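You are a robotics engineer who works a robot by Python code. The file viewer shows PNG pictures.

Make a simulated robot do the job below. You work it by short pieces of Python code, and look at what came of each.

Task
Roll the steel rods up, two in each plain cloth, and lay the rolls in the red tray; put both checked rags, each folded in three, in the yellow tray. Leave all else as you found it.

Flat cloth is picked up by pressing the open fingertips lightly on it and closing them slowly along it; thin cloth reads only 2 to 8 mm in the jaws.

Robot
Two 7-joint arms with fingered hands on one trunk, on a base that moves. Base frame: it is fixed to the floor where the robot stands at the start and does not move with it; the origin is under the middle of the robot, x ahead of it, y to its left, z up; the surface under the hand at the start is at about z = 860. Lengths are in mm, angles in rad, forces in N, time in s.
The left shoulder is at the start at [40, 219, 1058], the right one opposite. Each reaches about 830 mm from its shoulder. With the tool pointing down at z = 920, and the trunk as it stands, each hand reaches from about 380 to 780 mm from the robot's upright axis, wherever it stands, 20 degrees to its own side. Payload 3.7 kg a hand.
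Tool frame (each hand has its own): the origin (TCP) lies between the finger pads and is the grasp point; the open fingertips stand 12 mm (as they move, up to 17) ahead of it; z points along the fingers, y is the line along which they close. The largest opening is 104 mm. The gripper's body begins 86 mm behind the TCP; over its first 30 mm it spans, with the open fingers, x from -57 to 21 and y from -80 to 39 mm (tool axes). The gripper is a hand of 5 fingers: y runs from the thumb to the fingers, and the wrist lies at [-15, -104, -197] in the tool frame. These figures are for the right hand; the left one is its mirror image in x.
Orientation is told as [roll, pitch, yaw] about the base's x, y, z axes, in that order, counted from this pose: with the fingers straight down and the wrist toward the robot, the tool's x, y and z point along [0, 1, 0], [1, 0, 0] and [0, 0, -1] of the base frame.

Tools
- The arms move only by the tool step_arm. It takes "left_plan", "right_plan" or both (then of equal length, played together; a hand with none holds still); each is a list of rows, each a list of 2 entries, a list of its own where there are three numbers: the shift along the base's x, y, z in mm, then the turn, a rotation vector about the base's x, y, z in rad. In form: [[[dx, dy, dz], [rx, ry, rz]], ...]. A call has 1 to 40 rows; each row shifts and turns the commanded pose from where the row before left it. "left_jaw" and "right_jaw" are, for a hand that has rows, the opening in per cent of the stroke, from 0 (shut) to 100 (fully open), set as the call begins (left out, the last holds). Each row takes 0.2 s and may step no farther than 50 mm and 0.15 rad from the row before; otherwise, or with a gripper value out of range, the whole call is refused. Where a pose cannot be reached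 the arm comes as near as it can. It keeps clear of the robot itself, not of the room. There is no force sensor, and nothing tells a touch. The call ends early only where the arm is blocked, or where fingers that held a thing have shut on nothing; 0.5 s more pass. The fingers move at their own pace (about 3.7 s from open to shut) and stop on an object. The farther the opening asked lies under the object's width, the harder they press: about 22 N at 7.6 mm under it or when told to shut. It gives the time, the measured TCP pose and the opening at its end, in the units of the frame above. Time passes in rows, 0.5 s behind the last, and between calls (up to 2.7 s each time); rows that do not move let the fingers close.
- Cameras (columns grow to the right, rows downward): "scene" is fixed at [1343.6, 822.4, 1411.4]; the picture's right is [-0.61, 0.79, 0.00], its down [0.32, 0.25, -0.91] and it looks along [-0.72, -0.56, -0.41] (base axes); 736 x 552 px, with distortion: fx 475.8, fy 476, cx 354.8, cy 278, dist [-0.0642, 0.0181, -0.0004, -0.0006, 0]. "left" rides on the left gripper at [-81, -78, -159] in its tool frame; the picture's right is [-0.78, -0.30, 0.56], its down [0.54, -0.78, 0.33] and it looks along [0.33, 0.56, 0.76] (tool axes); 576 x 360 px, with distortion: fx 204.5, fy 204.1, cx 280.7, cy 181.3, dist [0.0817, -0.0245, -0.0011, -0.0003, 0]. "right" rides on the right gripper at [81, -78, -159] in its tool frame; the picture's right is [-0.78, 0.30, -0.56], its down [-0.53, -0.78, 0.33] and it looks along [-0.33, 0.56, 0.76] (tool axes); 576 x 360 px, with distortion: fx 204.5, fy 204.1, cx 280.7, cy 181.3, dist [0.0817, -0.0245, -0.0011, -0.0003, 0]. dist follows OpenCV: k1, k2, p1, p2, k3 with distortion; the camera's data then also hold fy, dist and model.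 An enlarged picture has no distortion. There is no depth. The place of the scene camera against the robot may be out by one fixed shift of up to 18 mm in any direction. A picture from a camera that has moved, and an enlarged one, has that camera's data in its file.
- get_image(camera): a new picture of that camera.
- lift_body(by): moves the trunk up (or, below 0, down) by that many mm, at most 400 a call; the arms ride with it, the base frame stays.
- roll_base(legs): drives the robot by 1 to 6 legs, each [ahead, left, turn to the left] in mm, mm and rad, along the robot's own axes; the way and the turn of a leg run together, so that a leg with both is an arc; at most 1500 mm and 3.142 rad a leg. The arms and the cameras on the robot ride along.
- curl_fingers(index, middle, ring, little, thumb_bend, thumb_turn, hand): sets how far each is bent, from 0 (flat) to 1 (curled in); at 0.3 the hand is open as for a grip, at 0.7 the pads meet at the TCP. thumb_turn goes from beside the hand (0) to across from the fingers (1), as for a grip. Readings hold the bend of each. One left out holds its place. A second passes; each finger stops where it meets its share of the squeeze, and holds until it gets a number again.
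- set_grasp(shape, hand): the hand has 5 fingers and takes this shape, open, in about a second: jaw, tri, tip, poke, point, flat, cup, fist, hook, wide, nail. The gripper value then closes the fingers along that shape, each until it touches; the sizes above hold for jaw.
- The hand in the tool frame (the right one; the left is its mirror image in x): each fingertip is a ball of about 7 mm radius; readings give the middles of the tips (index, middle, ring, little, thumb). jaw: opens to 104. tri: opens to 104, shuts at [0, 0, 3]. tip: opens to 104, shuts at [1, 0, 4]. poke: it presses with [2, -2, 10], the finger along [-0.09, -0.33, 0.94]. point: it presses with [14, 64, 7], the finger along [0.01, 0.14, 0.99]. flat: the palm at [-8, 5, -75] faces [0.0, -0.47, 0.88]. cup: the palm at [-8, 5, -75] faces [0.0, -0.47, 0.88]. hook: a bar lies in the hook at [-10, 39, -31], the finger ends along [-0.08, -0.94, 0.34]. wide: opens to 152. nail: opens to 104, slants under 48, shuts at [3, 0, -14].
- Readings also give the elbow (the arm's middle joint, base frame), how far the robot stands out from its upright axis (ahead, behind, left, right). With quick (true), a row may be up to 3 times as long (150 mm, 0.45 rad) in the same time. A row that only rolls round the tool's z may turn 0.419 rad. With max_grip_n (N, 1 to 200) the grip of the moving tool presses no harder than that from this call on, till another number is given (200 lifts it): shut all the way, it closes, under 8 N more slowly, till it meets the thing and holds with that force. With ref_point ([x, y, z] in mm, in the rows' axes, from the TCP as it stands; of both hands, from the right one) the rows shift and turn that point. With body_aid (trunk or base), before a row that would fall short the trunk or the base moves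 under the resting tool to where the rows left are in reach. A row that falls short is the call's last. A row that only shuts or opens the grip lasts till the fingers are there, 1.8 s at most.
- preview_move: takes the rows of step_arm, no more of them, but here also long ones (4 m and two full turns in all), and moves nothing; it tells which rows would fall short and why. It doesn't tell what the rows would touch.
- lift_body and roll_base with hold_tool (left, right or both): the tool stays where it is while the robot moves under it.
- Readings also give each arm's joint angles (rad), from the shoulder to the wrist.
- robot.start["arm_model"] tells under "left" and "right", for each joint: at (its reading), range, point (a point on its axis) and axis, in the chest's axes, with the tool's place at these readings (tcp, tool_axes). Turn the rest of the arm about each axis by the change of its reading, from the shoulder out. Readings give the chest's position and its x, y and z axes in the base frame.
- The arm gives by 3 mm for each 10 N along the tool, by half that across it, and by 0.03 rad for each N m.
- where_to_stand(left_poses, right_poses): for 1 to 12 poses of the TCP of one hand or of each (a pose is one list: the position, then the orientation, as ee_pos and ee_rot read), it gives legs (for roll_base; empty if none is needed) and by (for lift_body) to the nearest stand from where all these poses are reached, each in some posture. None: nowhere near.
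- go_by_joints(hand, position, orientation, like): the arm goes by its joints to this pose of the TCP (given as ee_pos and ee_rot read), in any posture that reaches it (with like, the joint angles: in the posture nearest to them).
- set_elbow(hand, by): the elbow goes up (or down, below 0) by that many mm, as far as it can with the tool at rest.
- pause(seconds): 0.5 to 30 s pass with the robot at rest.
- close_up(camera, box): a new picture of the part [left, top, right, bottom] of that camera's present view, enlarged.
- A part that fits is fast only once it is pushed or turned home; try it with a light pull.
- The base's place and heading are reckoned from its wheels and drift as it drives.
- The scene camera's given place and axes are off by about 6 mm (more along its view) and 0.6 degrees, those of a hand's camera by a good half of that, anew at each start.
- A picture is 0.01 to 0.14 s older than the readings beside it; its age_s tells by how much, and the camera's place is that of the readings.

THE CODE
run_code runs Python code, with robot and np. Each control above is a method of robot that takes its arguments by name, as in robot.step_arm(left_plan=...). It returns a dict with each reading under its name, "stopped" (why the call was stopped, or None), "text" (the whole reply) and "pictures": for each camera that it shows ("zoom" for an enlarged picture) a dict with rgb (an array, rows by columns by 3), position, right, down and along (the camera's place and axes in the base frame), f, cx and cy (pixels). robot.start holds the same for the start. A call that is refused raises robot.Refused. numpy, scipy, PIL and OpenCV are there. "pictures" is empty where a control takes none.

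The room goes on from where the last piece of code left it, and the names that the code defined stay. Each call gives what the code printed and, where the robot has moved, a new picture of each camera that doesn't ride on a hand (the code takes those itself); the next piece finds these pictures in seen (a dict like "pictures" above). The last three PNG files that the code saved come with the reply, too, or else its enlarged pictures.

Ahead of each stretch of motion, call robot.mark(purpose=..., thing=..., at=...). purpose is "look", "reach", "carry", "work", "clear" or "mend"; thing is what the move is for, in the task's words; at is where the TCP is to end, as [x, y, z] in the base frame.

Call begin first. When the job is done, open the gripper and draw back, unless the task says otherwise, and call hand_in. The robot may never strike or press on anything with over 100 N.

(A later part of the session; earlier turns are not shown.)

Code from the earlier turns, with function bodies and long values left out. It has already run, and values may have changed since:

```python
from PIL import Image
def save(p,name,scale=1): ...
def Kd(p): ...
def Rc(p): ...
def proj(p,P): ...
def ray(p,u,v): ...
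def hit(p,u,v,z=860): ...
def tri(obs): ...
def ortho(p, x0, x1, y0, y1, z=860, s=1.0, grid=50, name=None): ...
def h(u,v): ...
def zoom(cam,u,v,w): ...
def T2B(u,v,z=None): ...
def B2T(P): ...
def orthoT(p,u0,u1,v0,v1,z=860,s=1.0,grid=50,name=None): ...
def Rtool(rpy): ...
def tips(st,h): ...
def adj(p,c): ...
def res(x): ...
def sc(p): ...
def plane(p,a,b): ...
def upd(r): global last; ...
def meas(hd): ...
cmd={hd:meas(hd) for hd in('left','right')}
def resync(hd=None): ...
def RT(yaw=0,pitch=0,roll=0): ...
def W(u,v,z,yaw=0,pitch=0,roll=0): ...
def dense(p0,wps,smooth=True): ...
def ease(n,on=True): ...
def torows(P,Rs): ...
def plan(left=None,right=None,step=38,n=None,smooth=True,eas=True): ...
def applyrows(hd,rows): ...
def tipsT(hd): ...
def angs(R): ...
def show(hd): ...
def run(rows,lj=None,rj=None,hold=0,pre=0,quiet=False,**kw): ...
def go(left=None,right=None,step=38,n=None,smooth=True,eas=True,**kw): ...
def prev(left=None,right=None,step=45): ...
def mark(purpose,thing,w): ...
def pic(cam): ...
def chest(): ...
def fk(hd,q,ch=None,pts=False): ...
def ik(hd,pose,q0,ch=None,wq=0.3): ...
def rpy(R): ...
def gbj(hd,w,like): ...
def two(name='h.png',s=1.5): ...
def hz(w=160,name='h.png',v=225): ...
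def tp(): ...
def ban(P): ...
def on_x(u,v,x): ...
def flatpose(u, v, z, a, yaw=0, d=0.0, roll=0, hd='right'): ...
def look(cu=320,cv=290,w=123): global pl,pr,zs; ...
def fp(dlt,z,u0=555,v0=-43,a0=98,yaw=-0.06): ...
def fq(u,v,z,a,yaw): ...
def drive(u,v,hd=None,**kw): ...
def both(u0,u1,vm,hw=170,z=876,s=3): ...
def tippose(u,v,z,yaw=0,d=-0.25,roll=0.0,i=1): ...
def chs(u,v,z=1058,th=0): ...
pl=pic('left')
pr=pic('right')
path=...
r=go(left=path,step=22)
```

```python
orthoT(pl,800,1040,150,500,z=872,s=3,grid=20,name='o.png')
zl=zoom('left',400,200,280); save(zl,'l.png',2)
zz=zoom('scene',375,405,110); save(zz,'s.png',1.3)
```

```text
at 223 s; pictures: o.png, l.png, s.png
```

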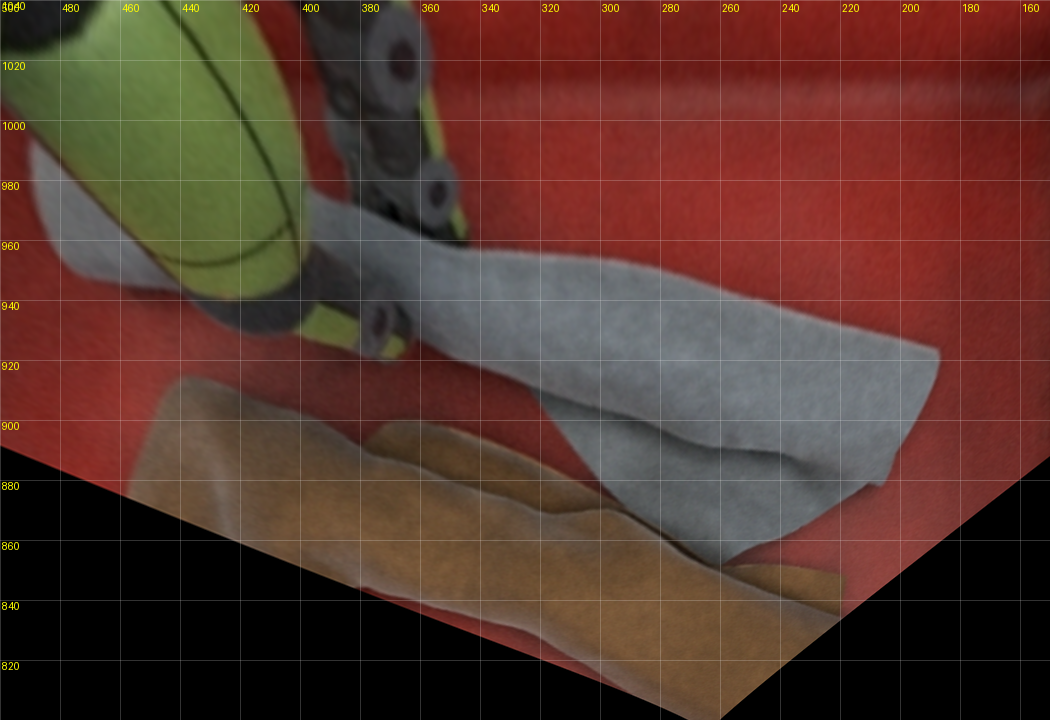

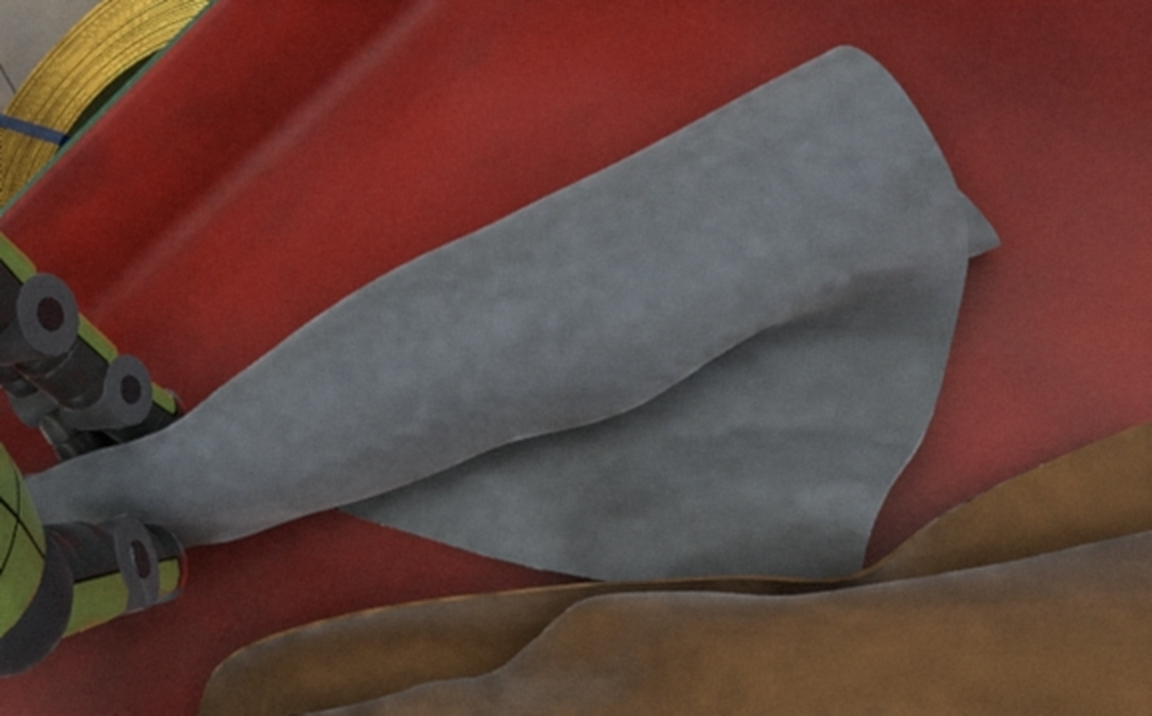

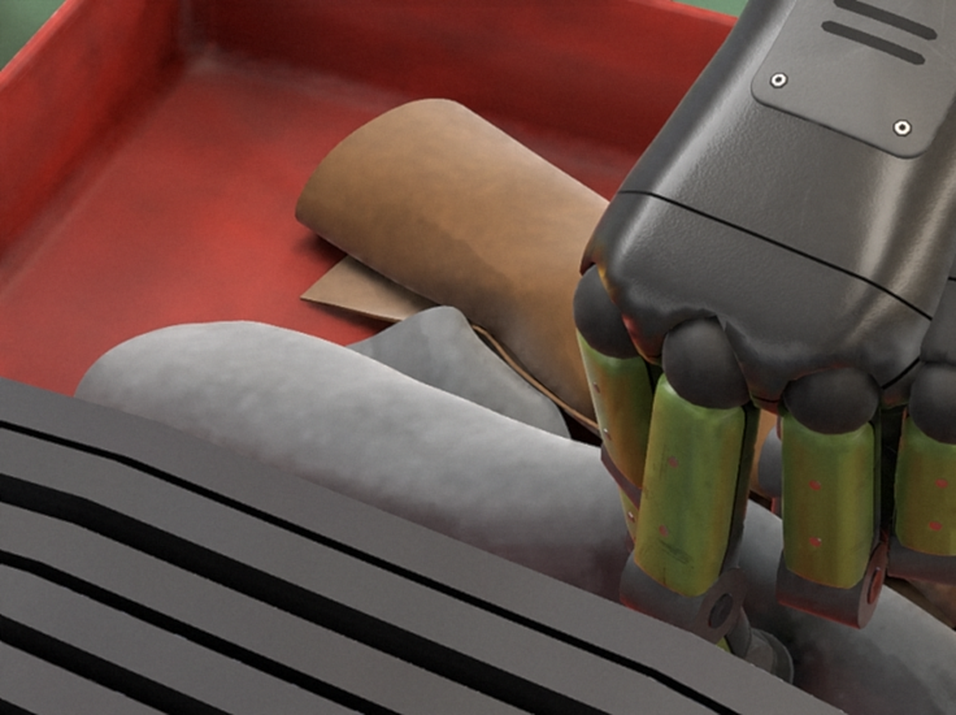

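```python
mark('mend','roll',W(998,350,978))
path=[W(960,350,945,-0.14,-0.22),W(998,350,978,-0.06,-0.36,-0.03)]
r=prev(left=path)
assert 'every row' in r['text']
r=go(left=path,step=24)
tp(); look(400,400,220); zl=zoom('left',380,200,300); save(zl,'l.png',1.6)
```

```text
every row is in reach
left fingertips at the last pose, as now bent (base frame): [[897.0, 548.0, 975.0], [899.0, 566.0, 973.0], [868.0, 581.0, 1037.0], [863.0, 592.0, 1041.0], [873.0, 557.0, 964.0]]
left T [997.6 349.8 978.2] ypr [-0.06  -0.356 -0.028] err [-0.4 -0.2  0.2] w 0.0 q [ 1.65  0.24 -1.44  0.74  1.03 -0.82  0.6 ] t 224.1
left [[994.2, 338.8, 975.0], [1000.7, 357.7, 973.5], [972.8, 355.7, 964.7]] [0.71, 0.71, 1.0, 1.0, 0.58, 1.0]
right [[706.7, -147.5, 961.6], [705.8, -164.2, 960.4], [588.0, -152.7, 964.4]] [0.3, 0.3, 0.95, 0.96, 0.14, 0.97]
at 225 s; pictures: scene, h.png, s.png, l.png
```

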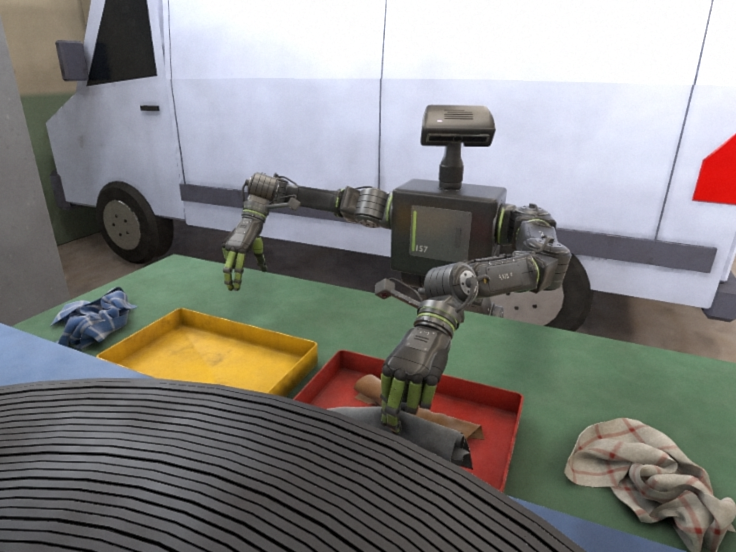

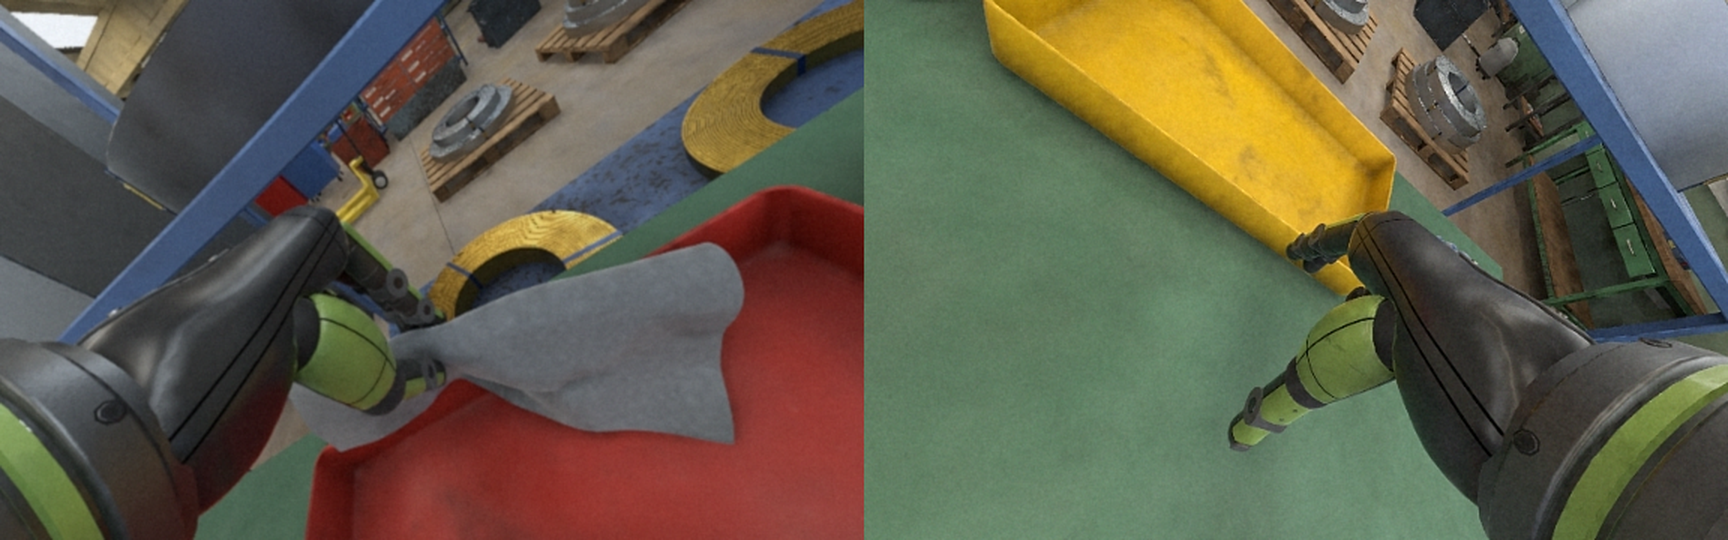

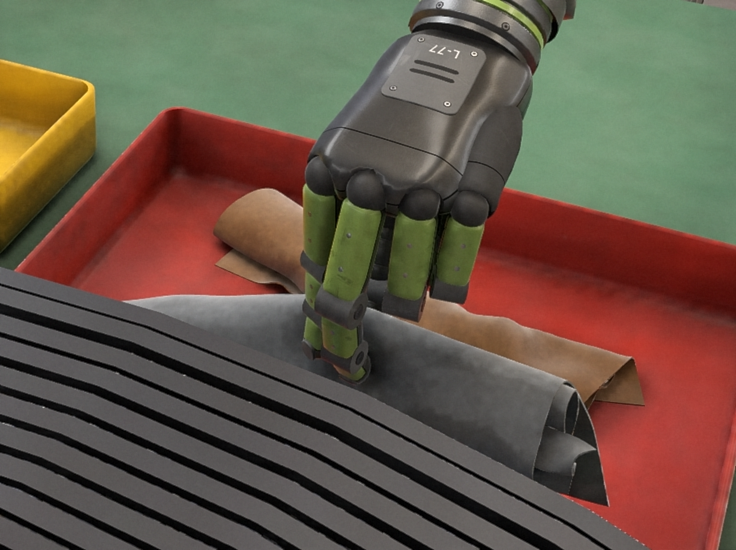

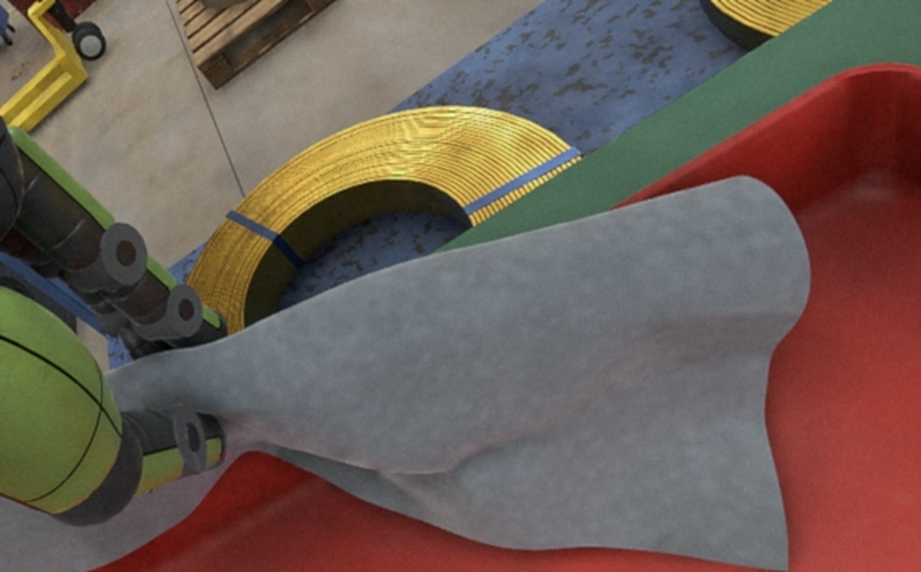

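```python
mark('carry','roll',W(916,350,888))
path=[W(996,350,962,0.06,-0.33,-0.03),W(985,350,944,0.02,-0.26,-0.02),W(955,350,932,-0.1,-0.12,-0.01),W(922,350,915,-0.25,0.02,0.0)]
r=prev(left=path)
assert 'every row' in r['text']
r=go(left=path,step=16)
tp(); look(400,400,220); zl=zoom('left',380,200,300); save(zl,'l.png',1.6)
```

```text
every row is in reach
left fingertips at the last pose, as now bent (base frame): [[820.0, 532.0, 913.0], [825.0, 550.0, 910.0], [822.0, 567.0, 980.0], [821.0, 579.0, 985.0], [796.0, 546.0, 912.0]]
left T [922.1 350.2 914.4] ypr [-0.25   0.019  0.002] err [ 0.1  0.2 -0.6] w 0.0 q [ 1.61  0.29 -1.4   0.8   1.3  -1.12  0.29] t 227.5
left [[917.6, 341.1, 912.5], [924.8, 358.0, 909.3], [896.4, 361.1, 911.2]] [0.71, 0.71, 1.0, 1.0, 0.58, 1.0]
right [[706.7, -147.5, 961.6], [705.8, -164.2, 960.4], [588.0, -152.7, 964.4]] [0.3, 0.3, 0.95, 0.96, 0.14, 0.97]
at 228 s; pictures: scene, h.png, s.png, l.png
```

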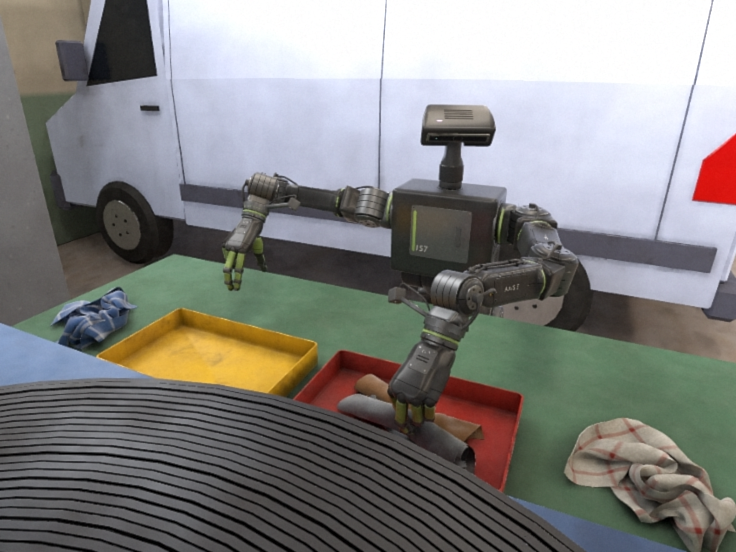

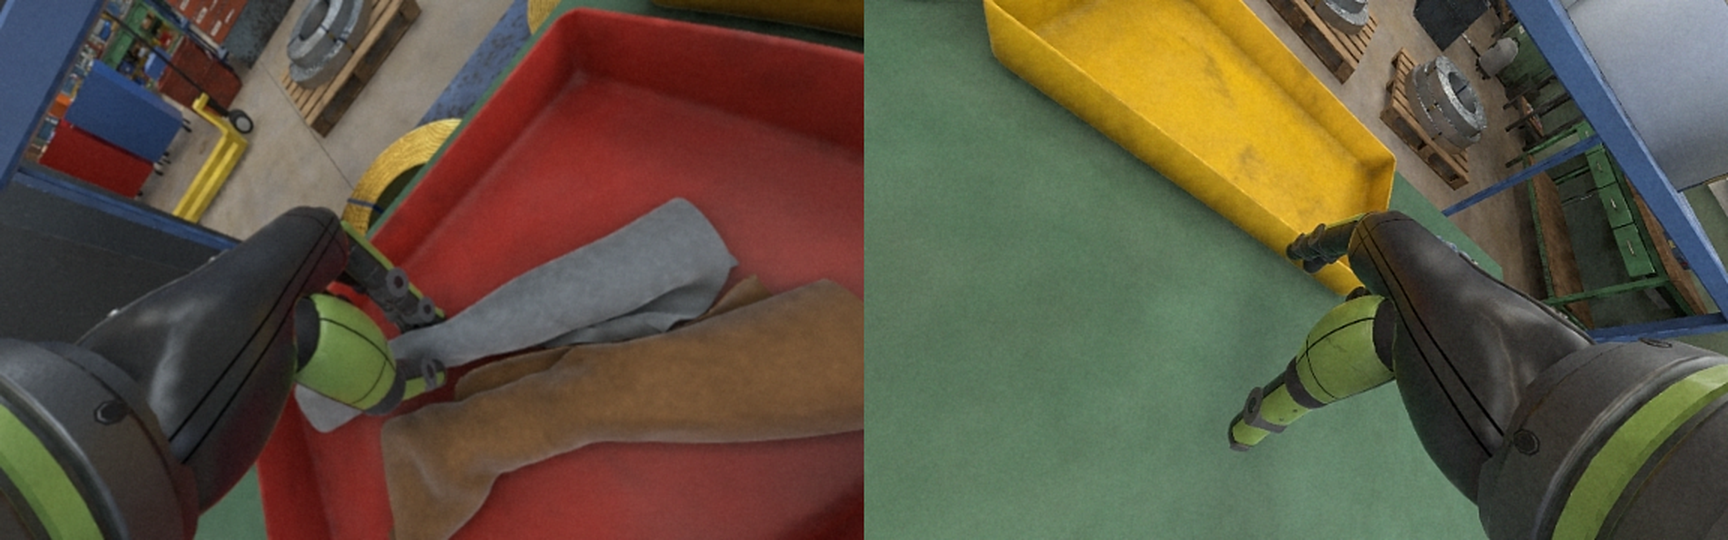

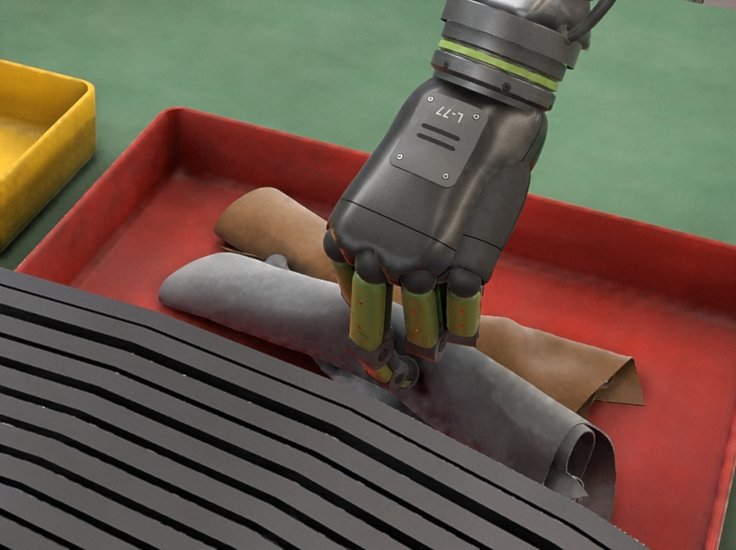

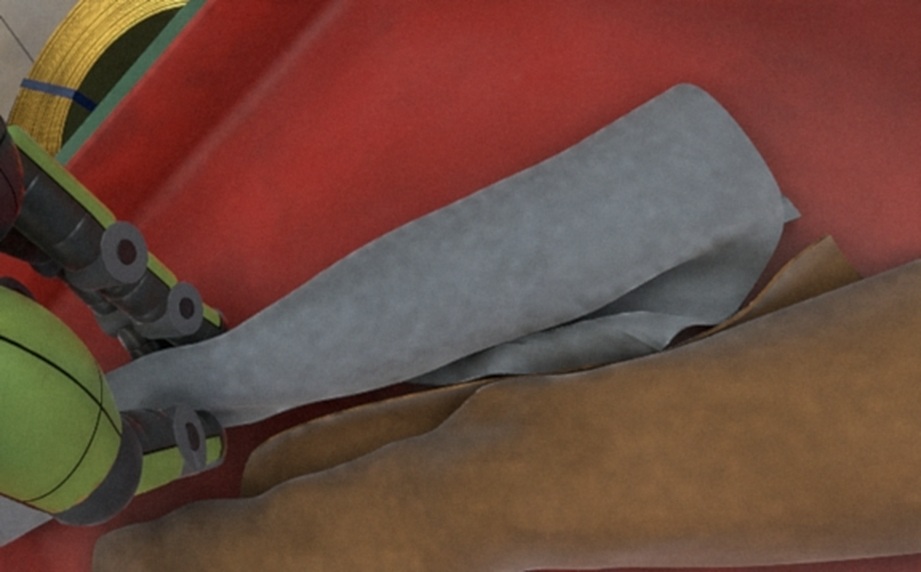

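```python
r=go(left=[W(919,350,898,-0.28,0.04,0.0),W(921,350,889,-0.28,0.05,0.0)],n=4)
tp()
if meas('left')[0][2]-cmd['left'][0][2]<1.5:
    r=go(left=[W(924,349,885,-0.28,0.06,0.0)],n=1)
zl=zoom('left',380,200,300); save(zl,'l0.png',1.6)
```

```text
left T [921.8 348.2 894.3] ypr [-0.282  0.047 -0.002] err [ 0.8 -1.8  5.3] w 0.0 q [ 1.57  0.26 -1.39  0.74  1.32 -1.11  0.22] t 228.8
left [[918.1, 338.7, 891.5], [924.7, 355.9, 889.5], [896.4, 359.9, 891.9]] [0.71, 0.72, 1.0, 1.0, 0.58, 1.0]
right [[706.7, -147.8, 961.2], [705.8, -164.5, 960.0], [588.0, -153.0, 964.0]] [0.3, 0.3, 0.95, 0.96, 0.14, 0.97]
at 229 s; pictures: scene, l0.png
```

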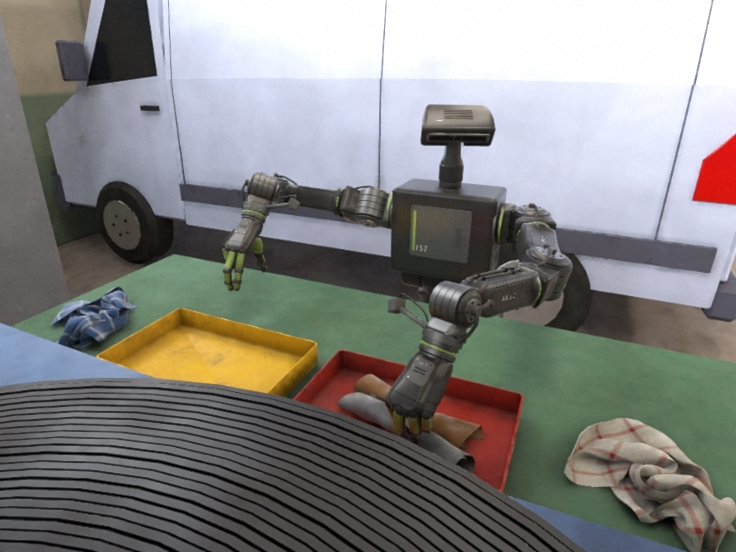

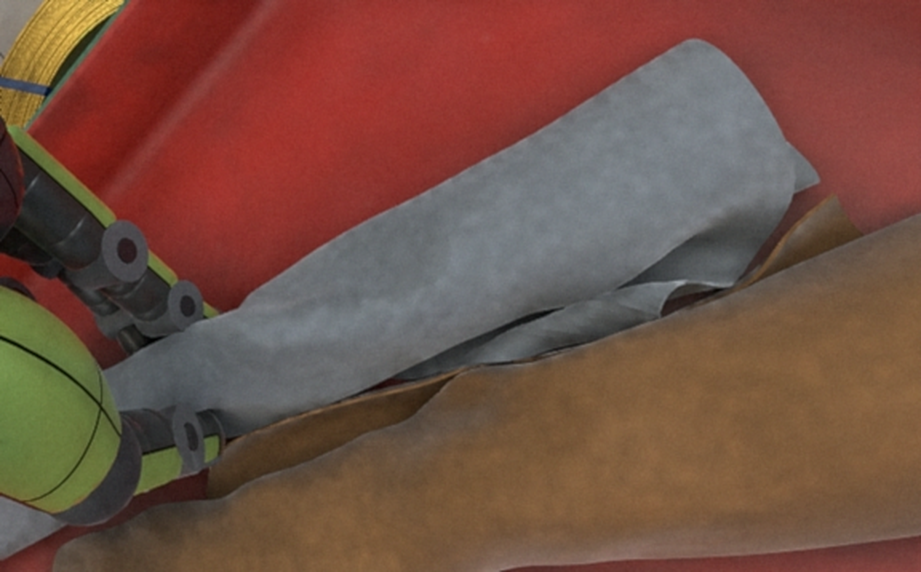

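```python
r=go(left=[W(930,347,890,-0.28,0.02,0.0)],n=2)
mark('clear','roll',W(900,360,990))
r=go(left=[W(943,344,891,-0.28,-0.08,0.0)],n=8,eas=False,lj=58)
r=go(left=[W(943,344,925,-0.28,-0.1,0.0),W(900,380,985,-0.15,-0.1,0.0),W(800,450,1010,0.0,-0.05,0.0)],step=32)
tp(); look(410,410,200); zl=zoom('left',330,130,330); save(zl,'l.png',2)
```

```text
left T [929.2 346.1 894.4] ypr [-0.286  0.026 -0.002] err [-0.8 -0.9  4.4] w 0.0 q [ 1.57  0.24 -1.38  0.7   1.32 -1.08  0.19] t 229.9
left T [942.8 344.5 891.3] ypr [-0.278 -0.075 -0.   ] err [-0.2  0.5  0.3] w 61.6 q [ 1.54  0.28 -1.38  0.78  1.25 -0.97  0.25] t 231.7
left T [ 800.2  450.3 1009.5] ypr [ 0.004 -0.049  0.   ] err [ 0.2  0.3 -0.5] w 61.6 q [ 1.78  0.8  -1.41  1.6   1.23 -1.39  0.8 ] t 234.1
left [[837.1, 441.7, 1007.7], [838.4, 459.3, 1007.7], [762.1, 451.2, 1005.3]] [0.46, 0.46, 0.95, 0.96, 0.46, 0.99]
right [[706.8, -147.3, 961.5], [705.9, -164.0, 960.3], [588.1, -152.5, 964.3]] [0.3, 0.3, 0.95, 0.96, 0.14, 0.97]
at 234 s; pictures: scene, h.png, s.png, l.png
```

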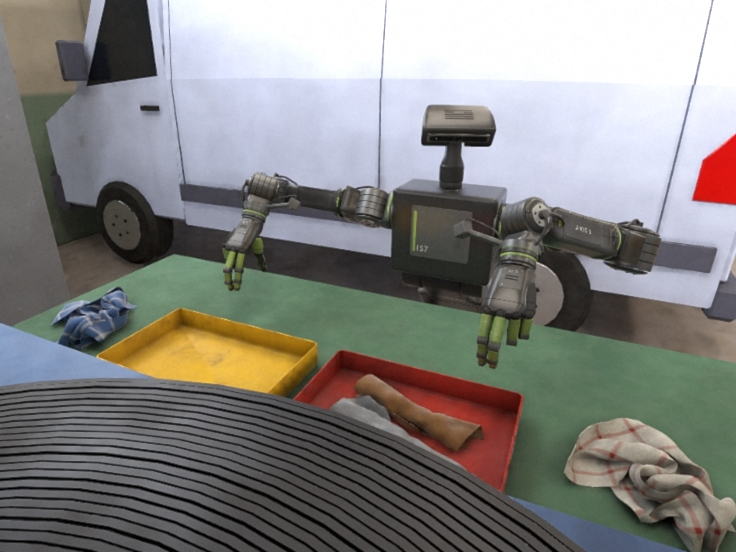

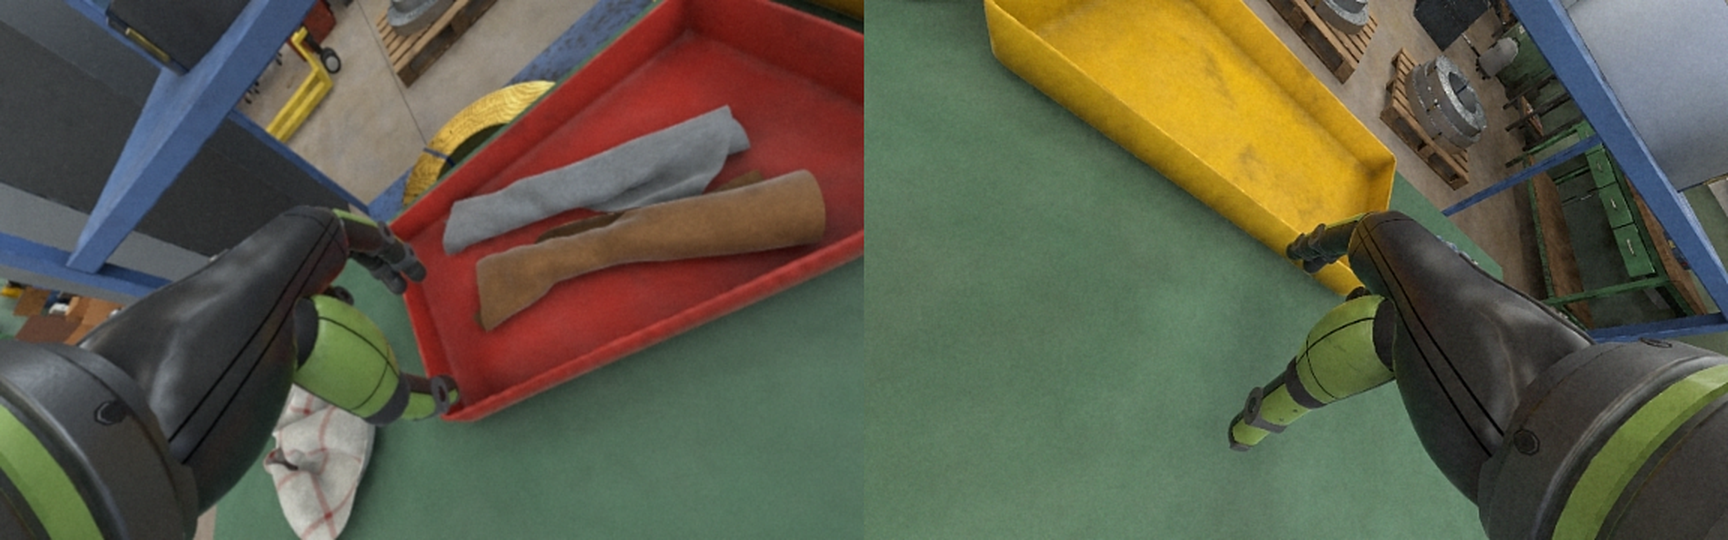

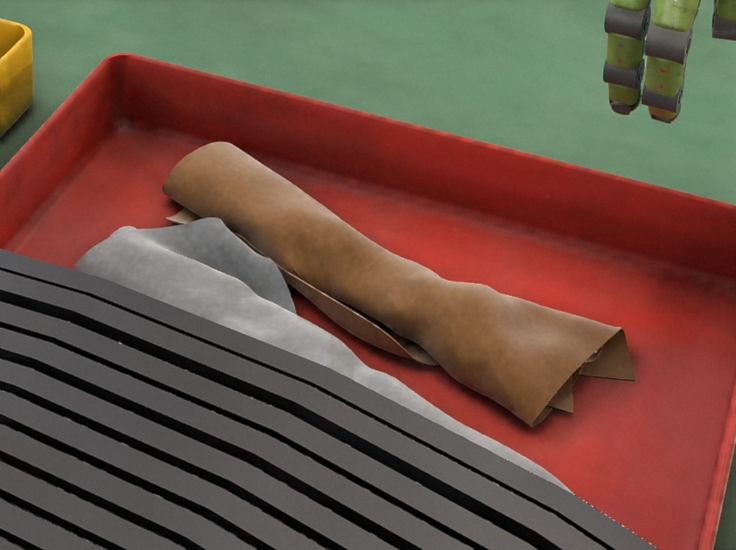

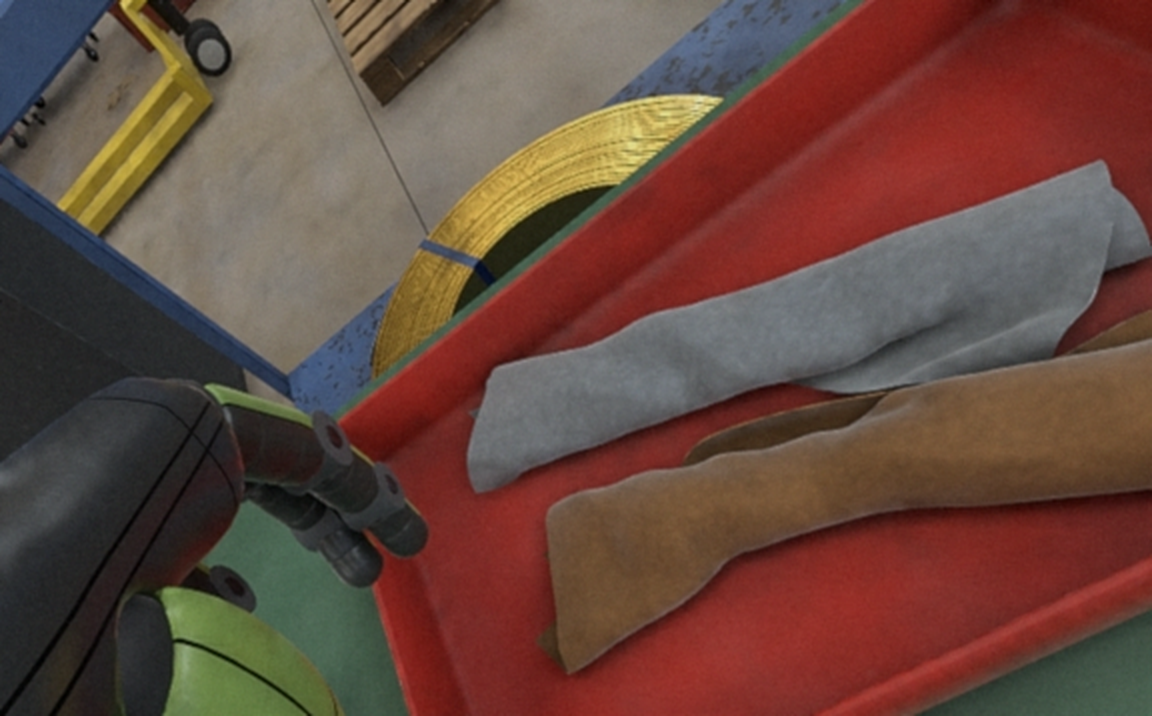

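```python
zl=zoom('left',420,140,300)
orthoT(zl,770,1030,170,500,z=875,s=3.5,grid=20,name='o.png')
zz=zoom('scene',365,408,80); save(zz,'s.png',1.2)
```

```text
at 234 s; pictures: o.png, s.png
```

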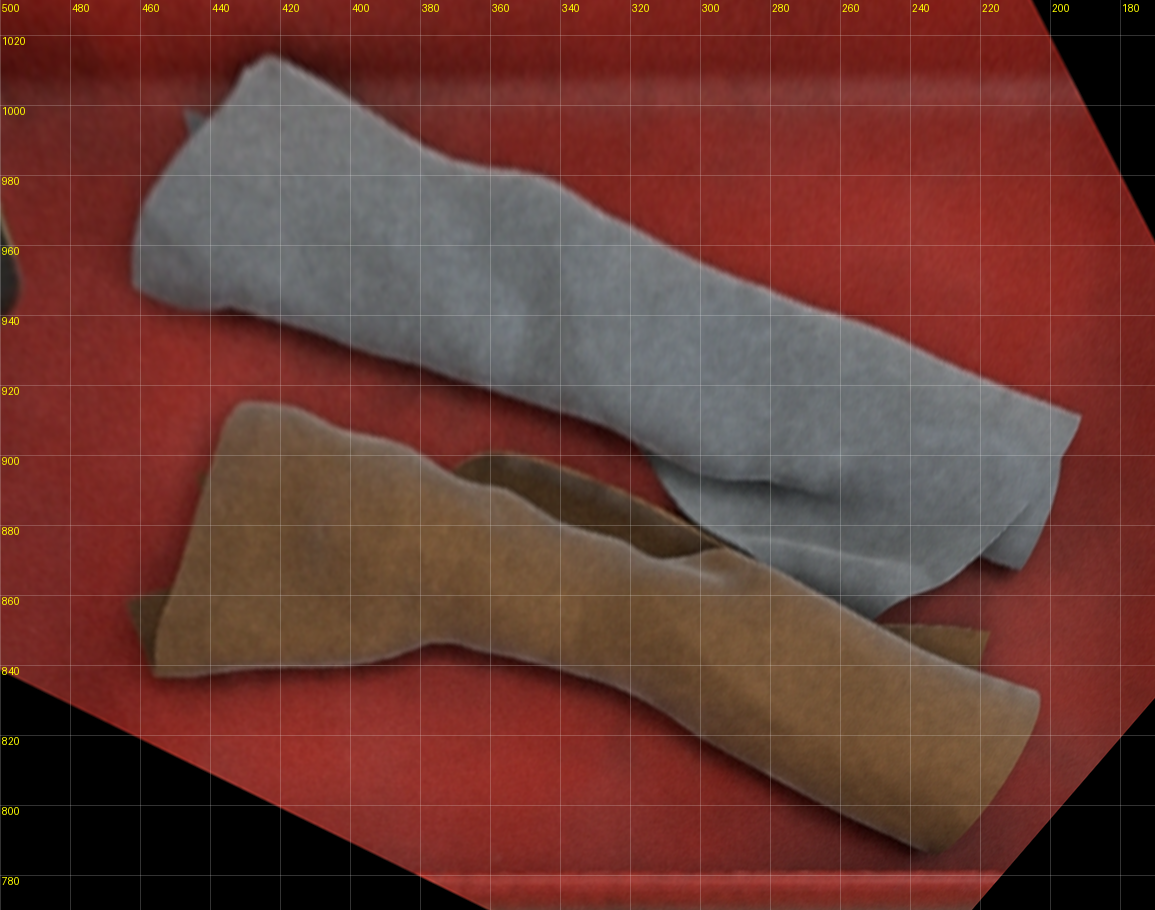

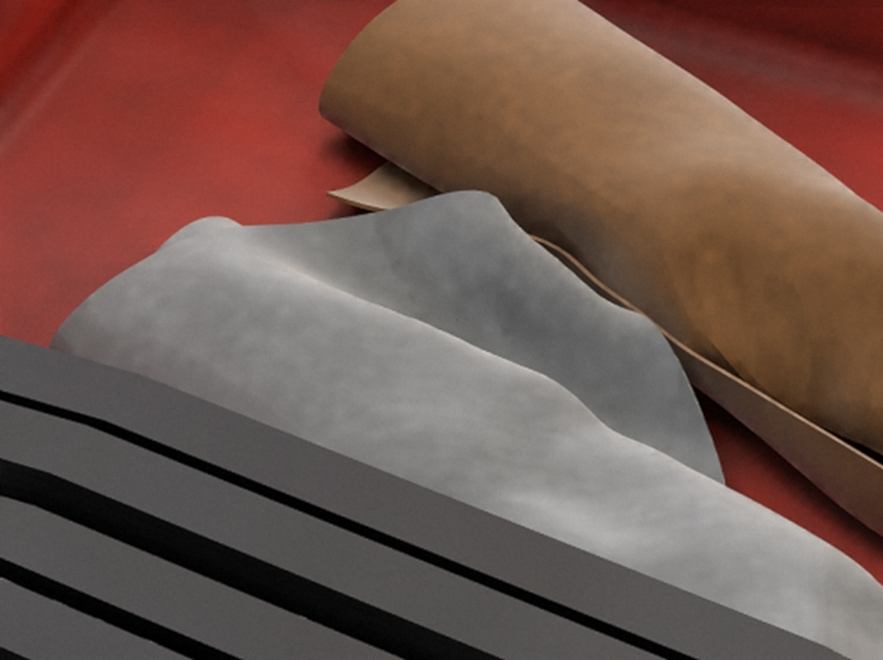

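```python
mark('reach','checked rag',W(800,700,900))
r=drive(140,650)
r=go(right=[W(640,420,1000,0.1,-0.05),W(700,540,1010,0.1,-0.05)],step=40,rj=60)
look(640,470,196)
i1=orthoT(pl,660,1040,540,900,z=875,s=2.4,grid=20); i2=orthoT(pr,660,1040,540,900,z=875,s=2.4,grid=20)
Image.fromarray(np.hstack([np.array(i1),np.array(i2)])).save('o.png')
```

```text
leg [-73.956 424.692   0.005] at [139.8 668.4] 0.004 None [660.0, 400.0, 500.0, 600.0]
left T [ 722.2  893.8 1010. ] ypr [ 0.013 -0.047  0.002] err [0. 0. 0.] w 61.6 q [ 1.78  0.8  -1.41  1.6   1.23 -1.39  0.8 ] t 236.9
right T [575.1 289.4 964.1] ypr [-0.006  0.002  0.004] err [0. 0. 0.] w 98.1 q [ 2.23  1.47 -1.9   2.05  1.42 -1.29  0.61] t 236.9
right T [ 700.3  541.6 1011.2] ypr [ 0.097 -0.045 -0.001] err [0.3 1.6 1.2] w 62.7 q [ 2.1   0.63 -1.83  1.68  1.42 -1.18  1.02] t 239.6
at 240 s; pictures: scene, h.png, s.png, o.png
```

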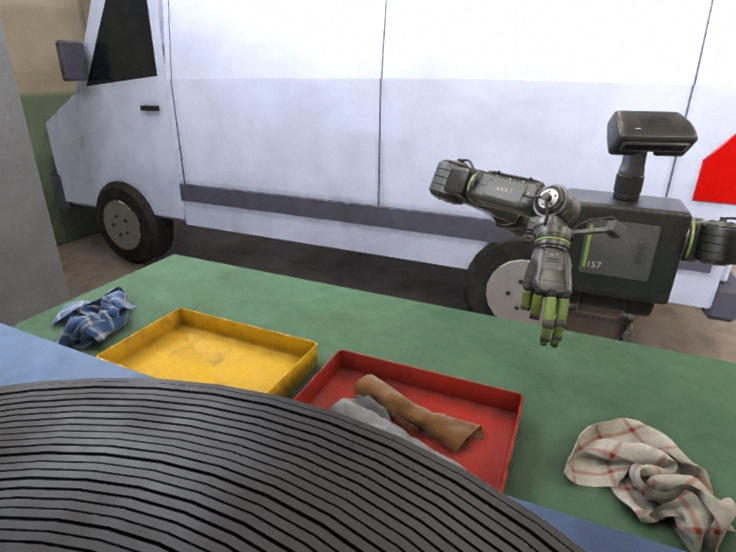

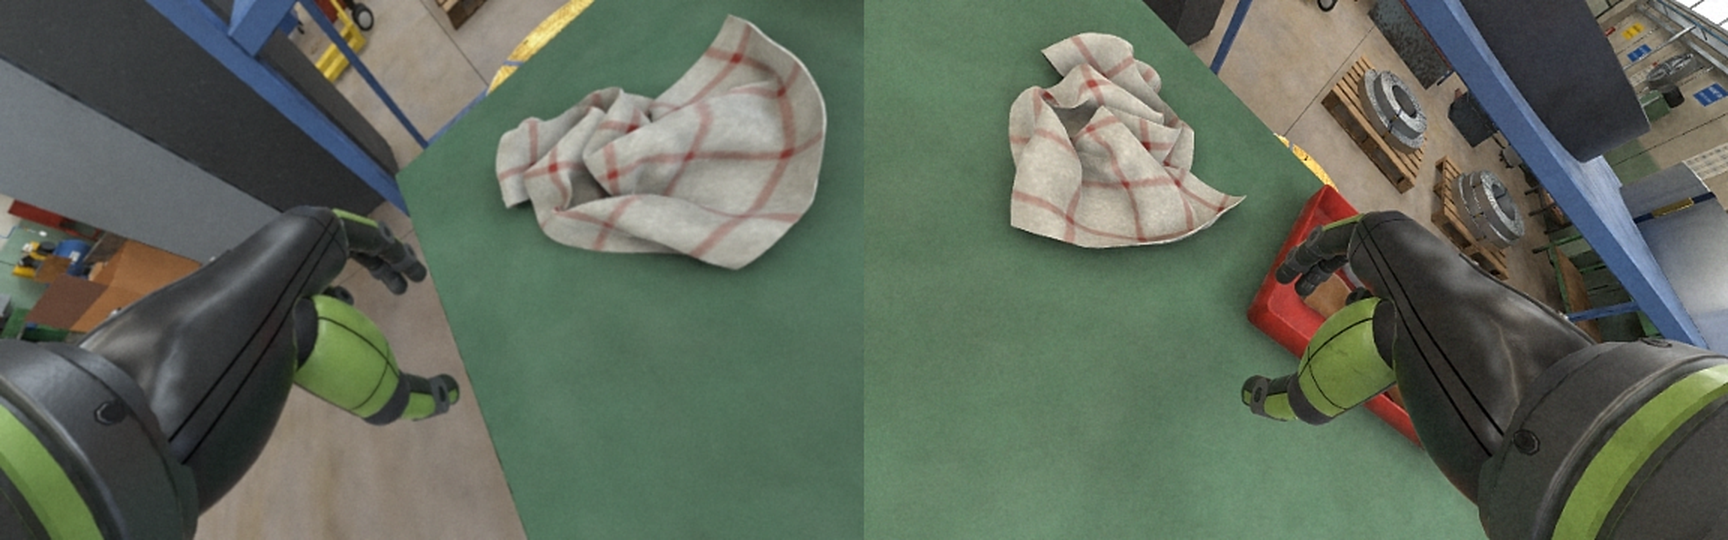

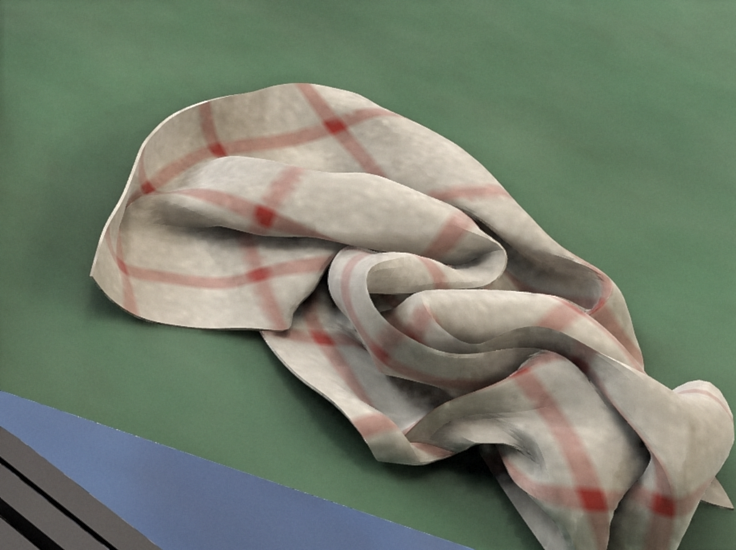

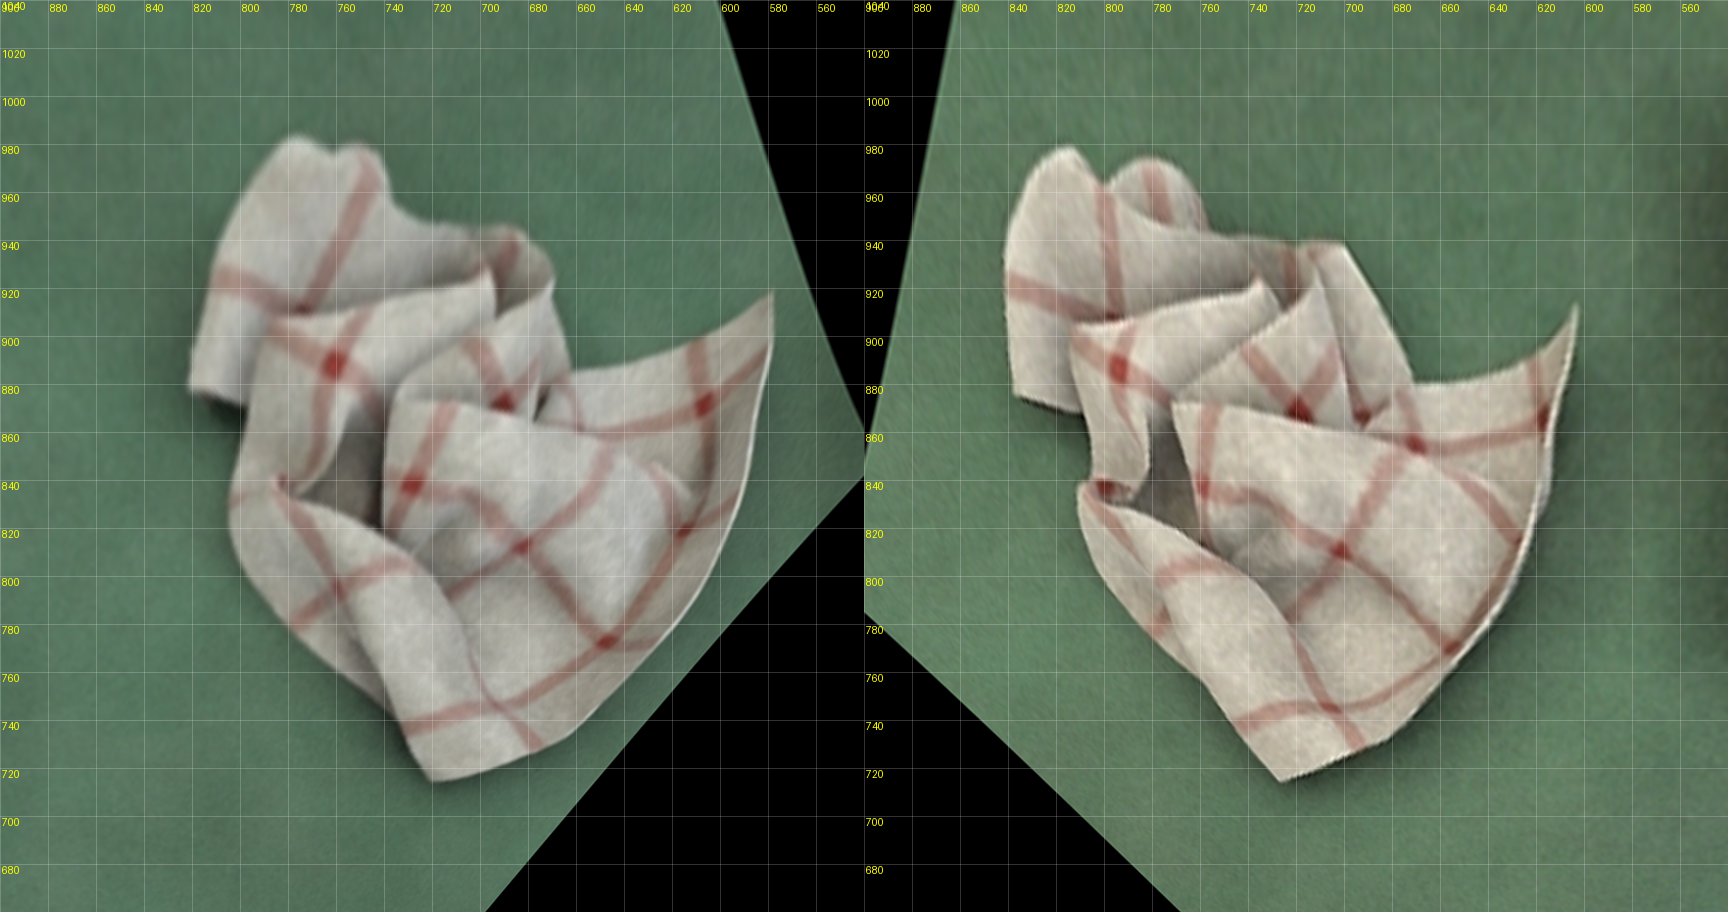

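```python
zl=zoom('left',440,95,260); zr=zoom('right',175,95,240)
save(zl,'l.png',2.4); save(zr,'r.png',2.4)
```

```text
at 240 s; pictures: l.png, r.png
```

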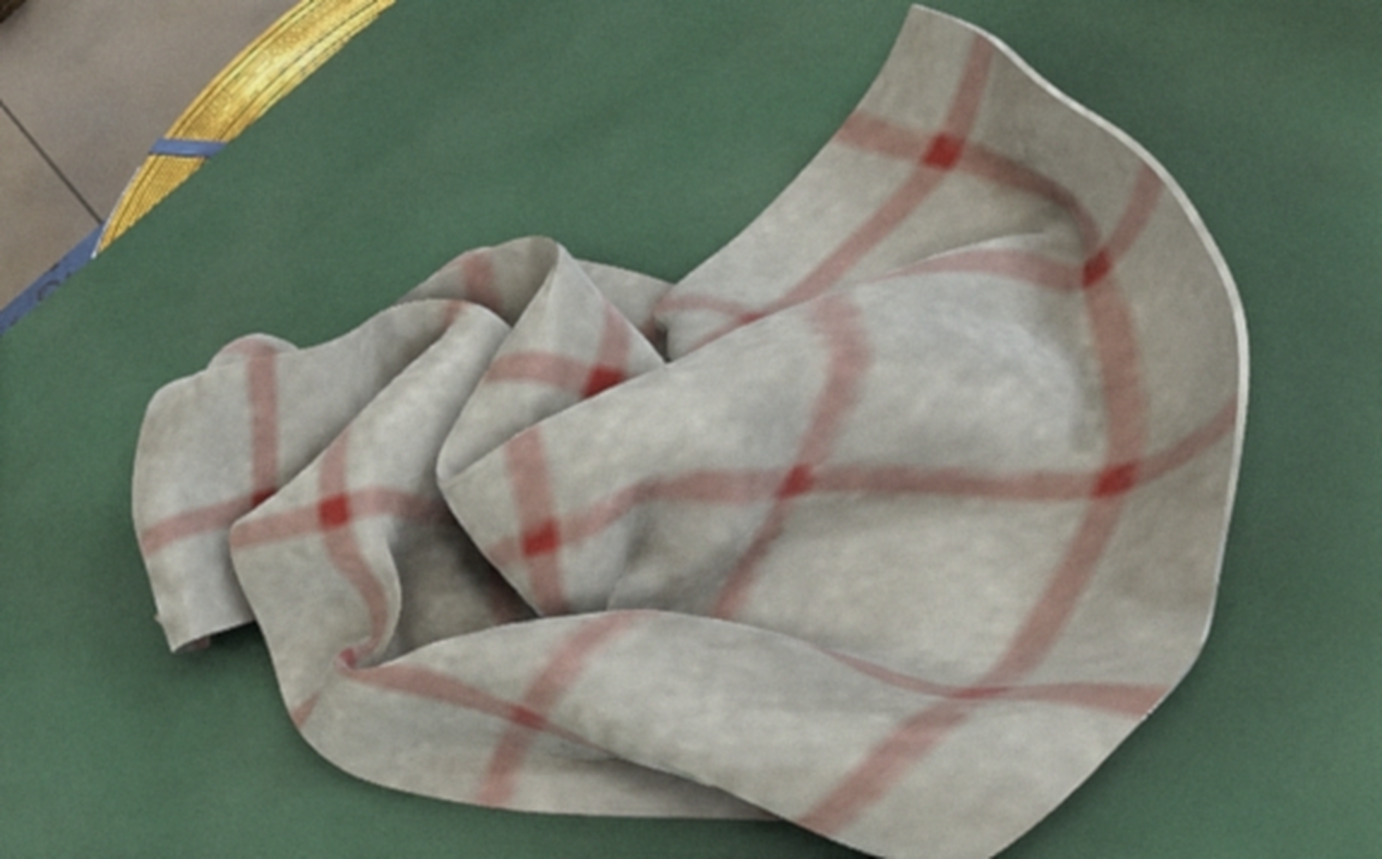

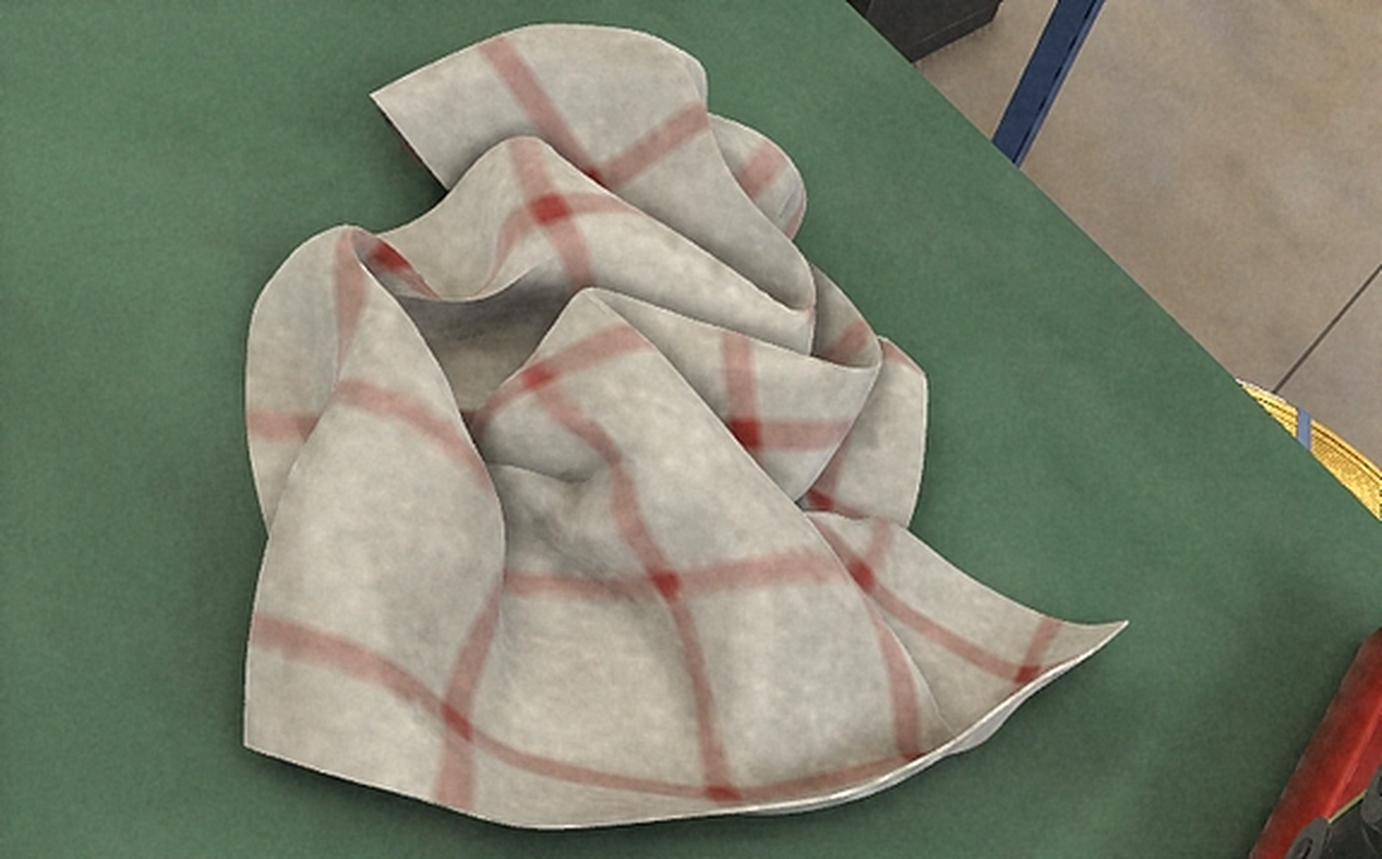

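```python
import inspect
print(tp())
s=pic('scene'); save(s,'s.png',2)
save(zl,'zl.png',2.4); save(zr,'zr.png',2.4)
```

```text
left [[758.5, 888.6, 1007.5], [759.7, 906.2, 1007.5], [683.4, 897.5, 1005.3]] [0.46, 0.46, 0.95, 0.96, 0.46, 0.99]
right [[736.9, 552.9, 1009.9], [738.9, 536.4, 1009.1], [662.0, 537.9, 1006.2]] [0.46, 0.46, 0.95, 0.96, 0.46, 0.99]
None
at 240 s; pictures: s.png, zl.png, zr.png
```

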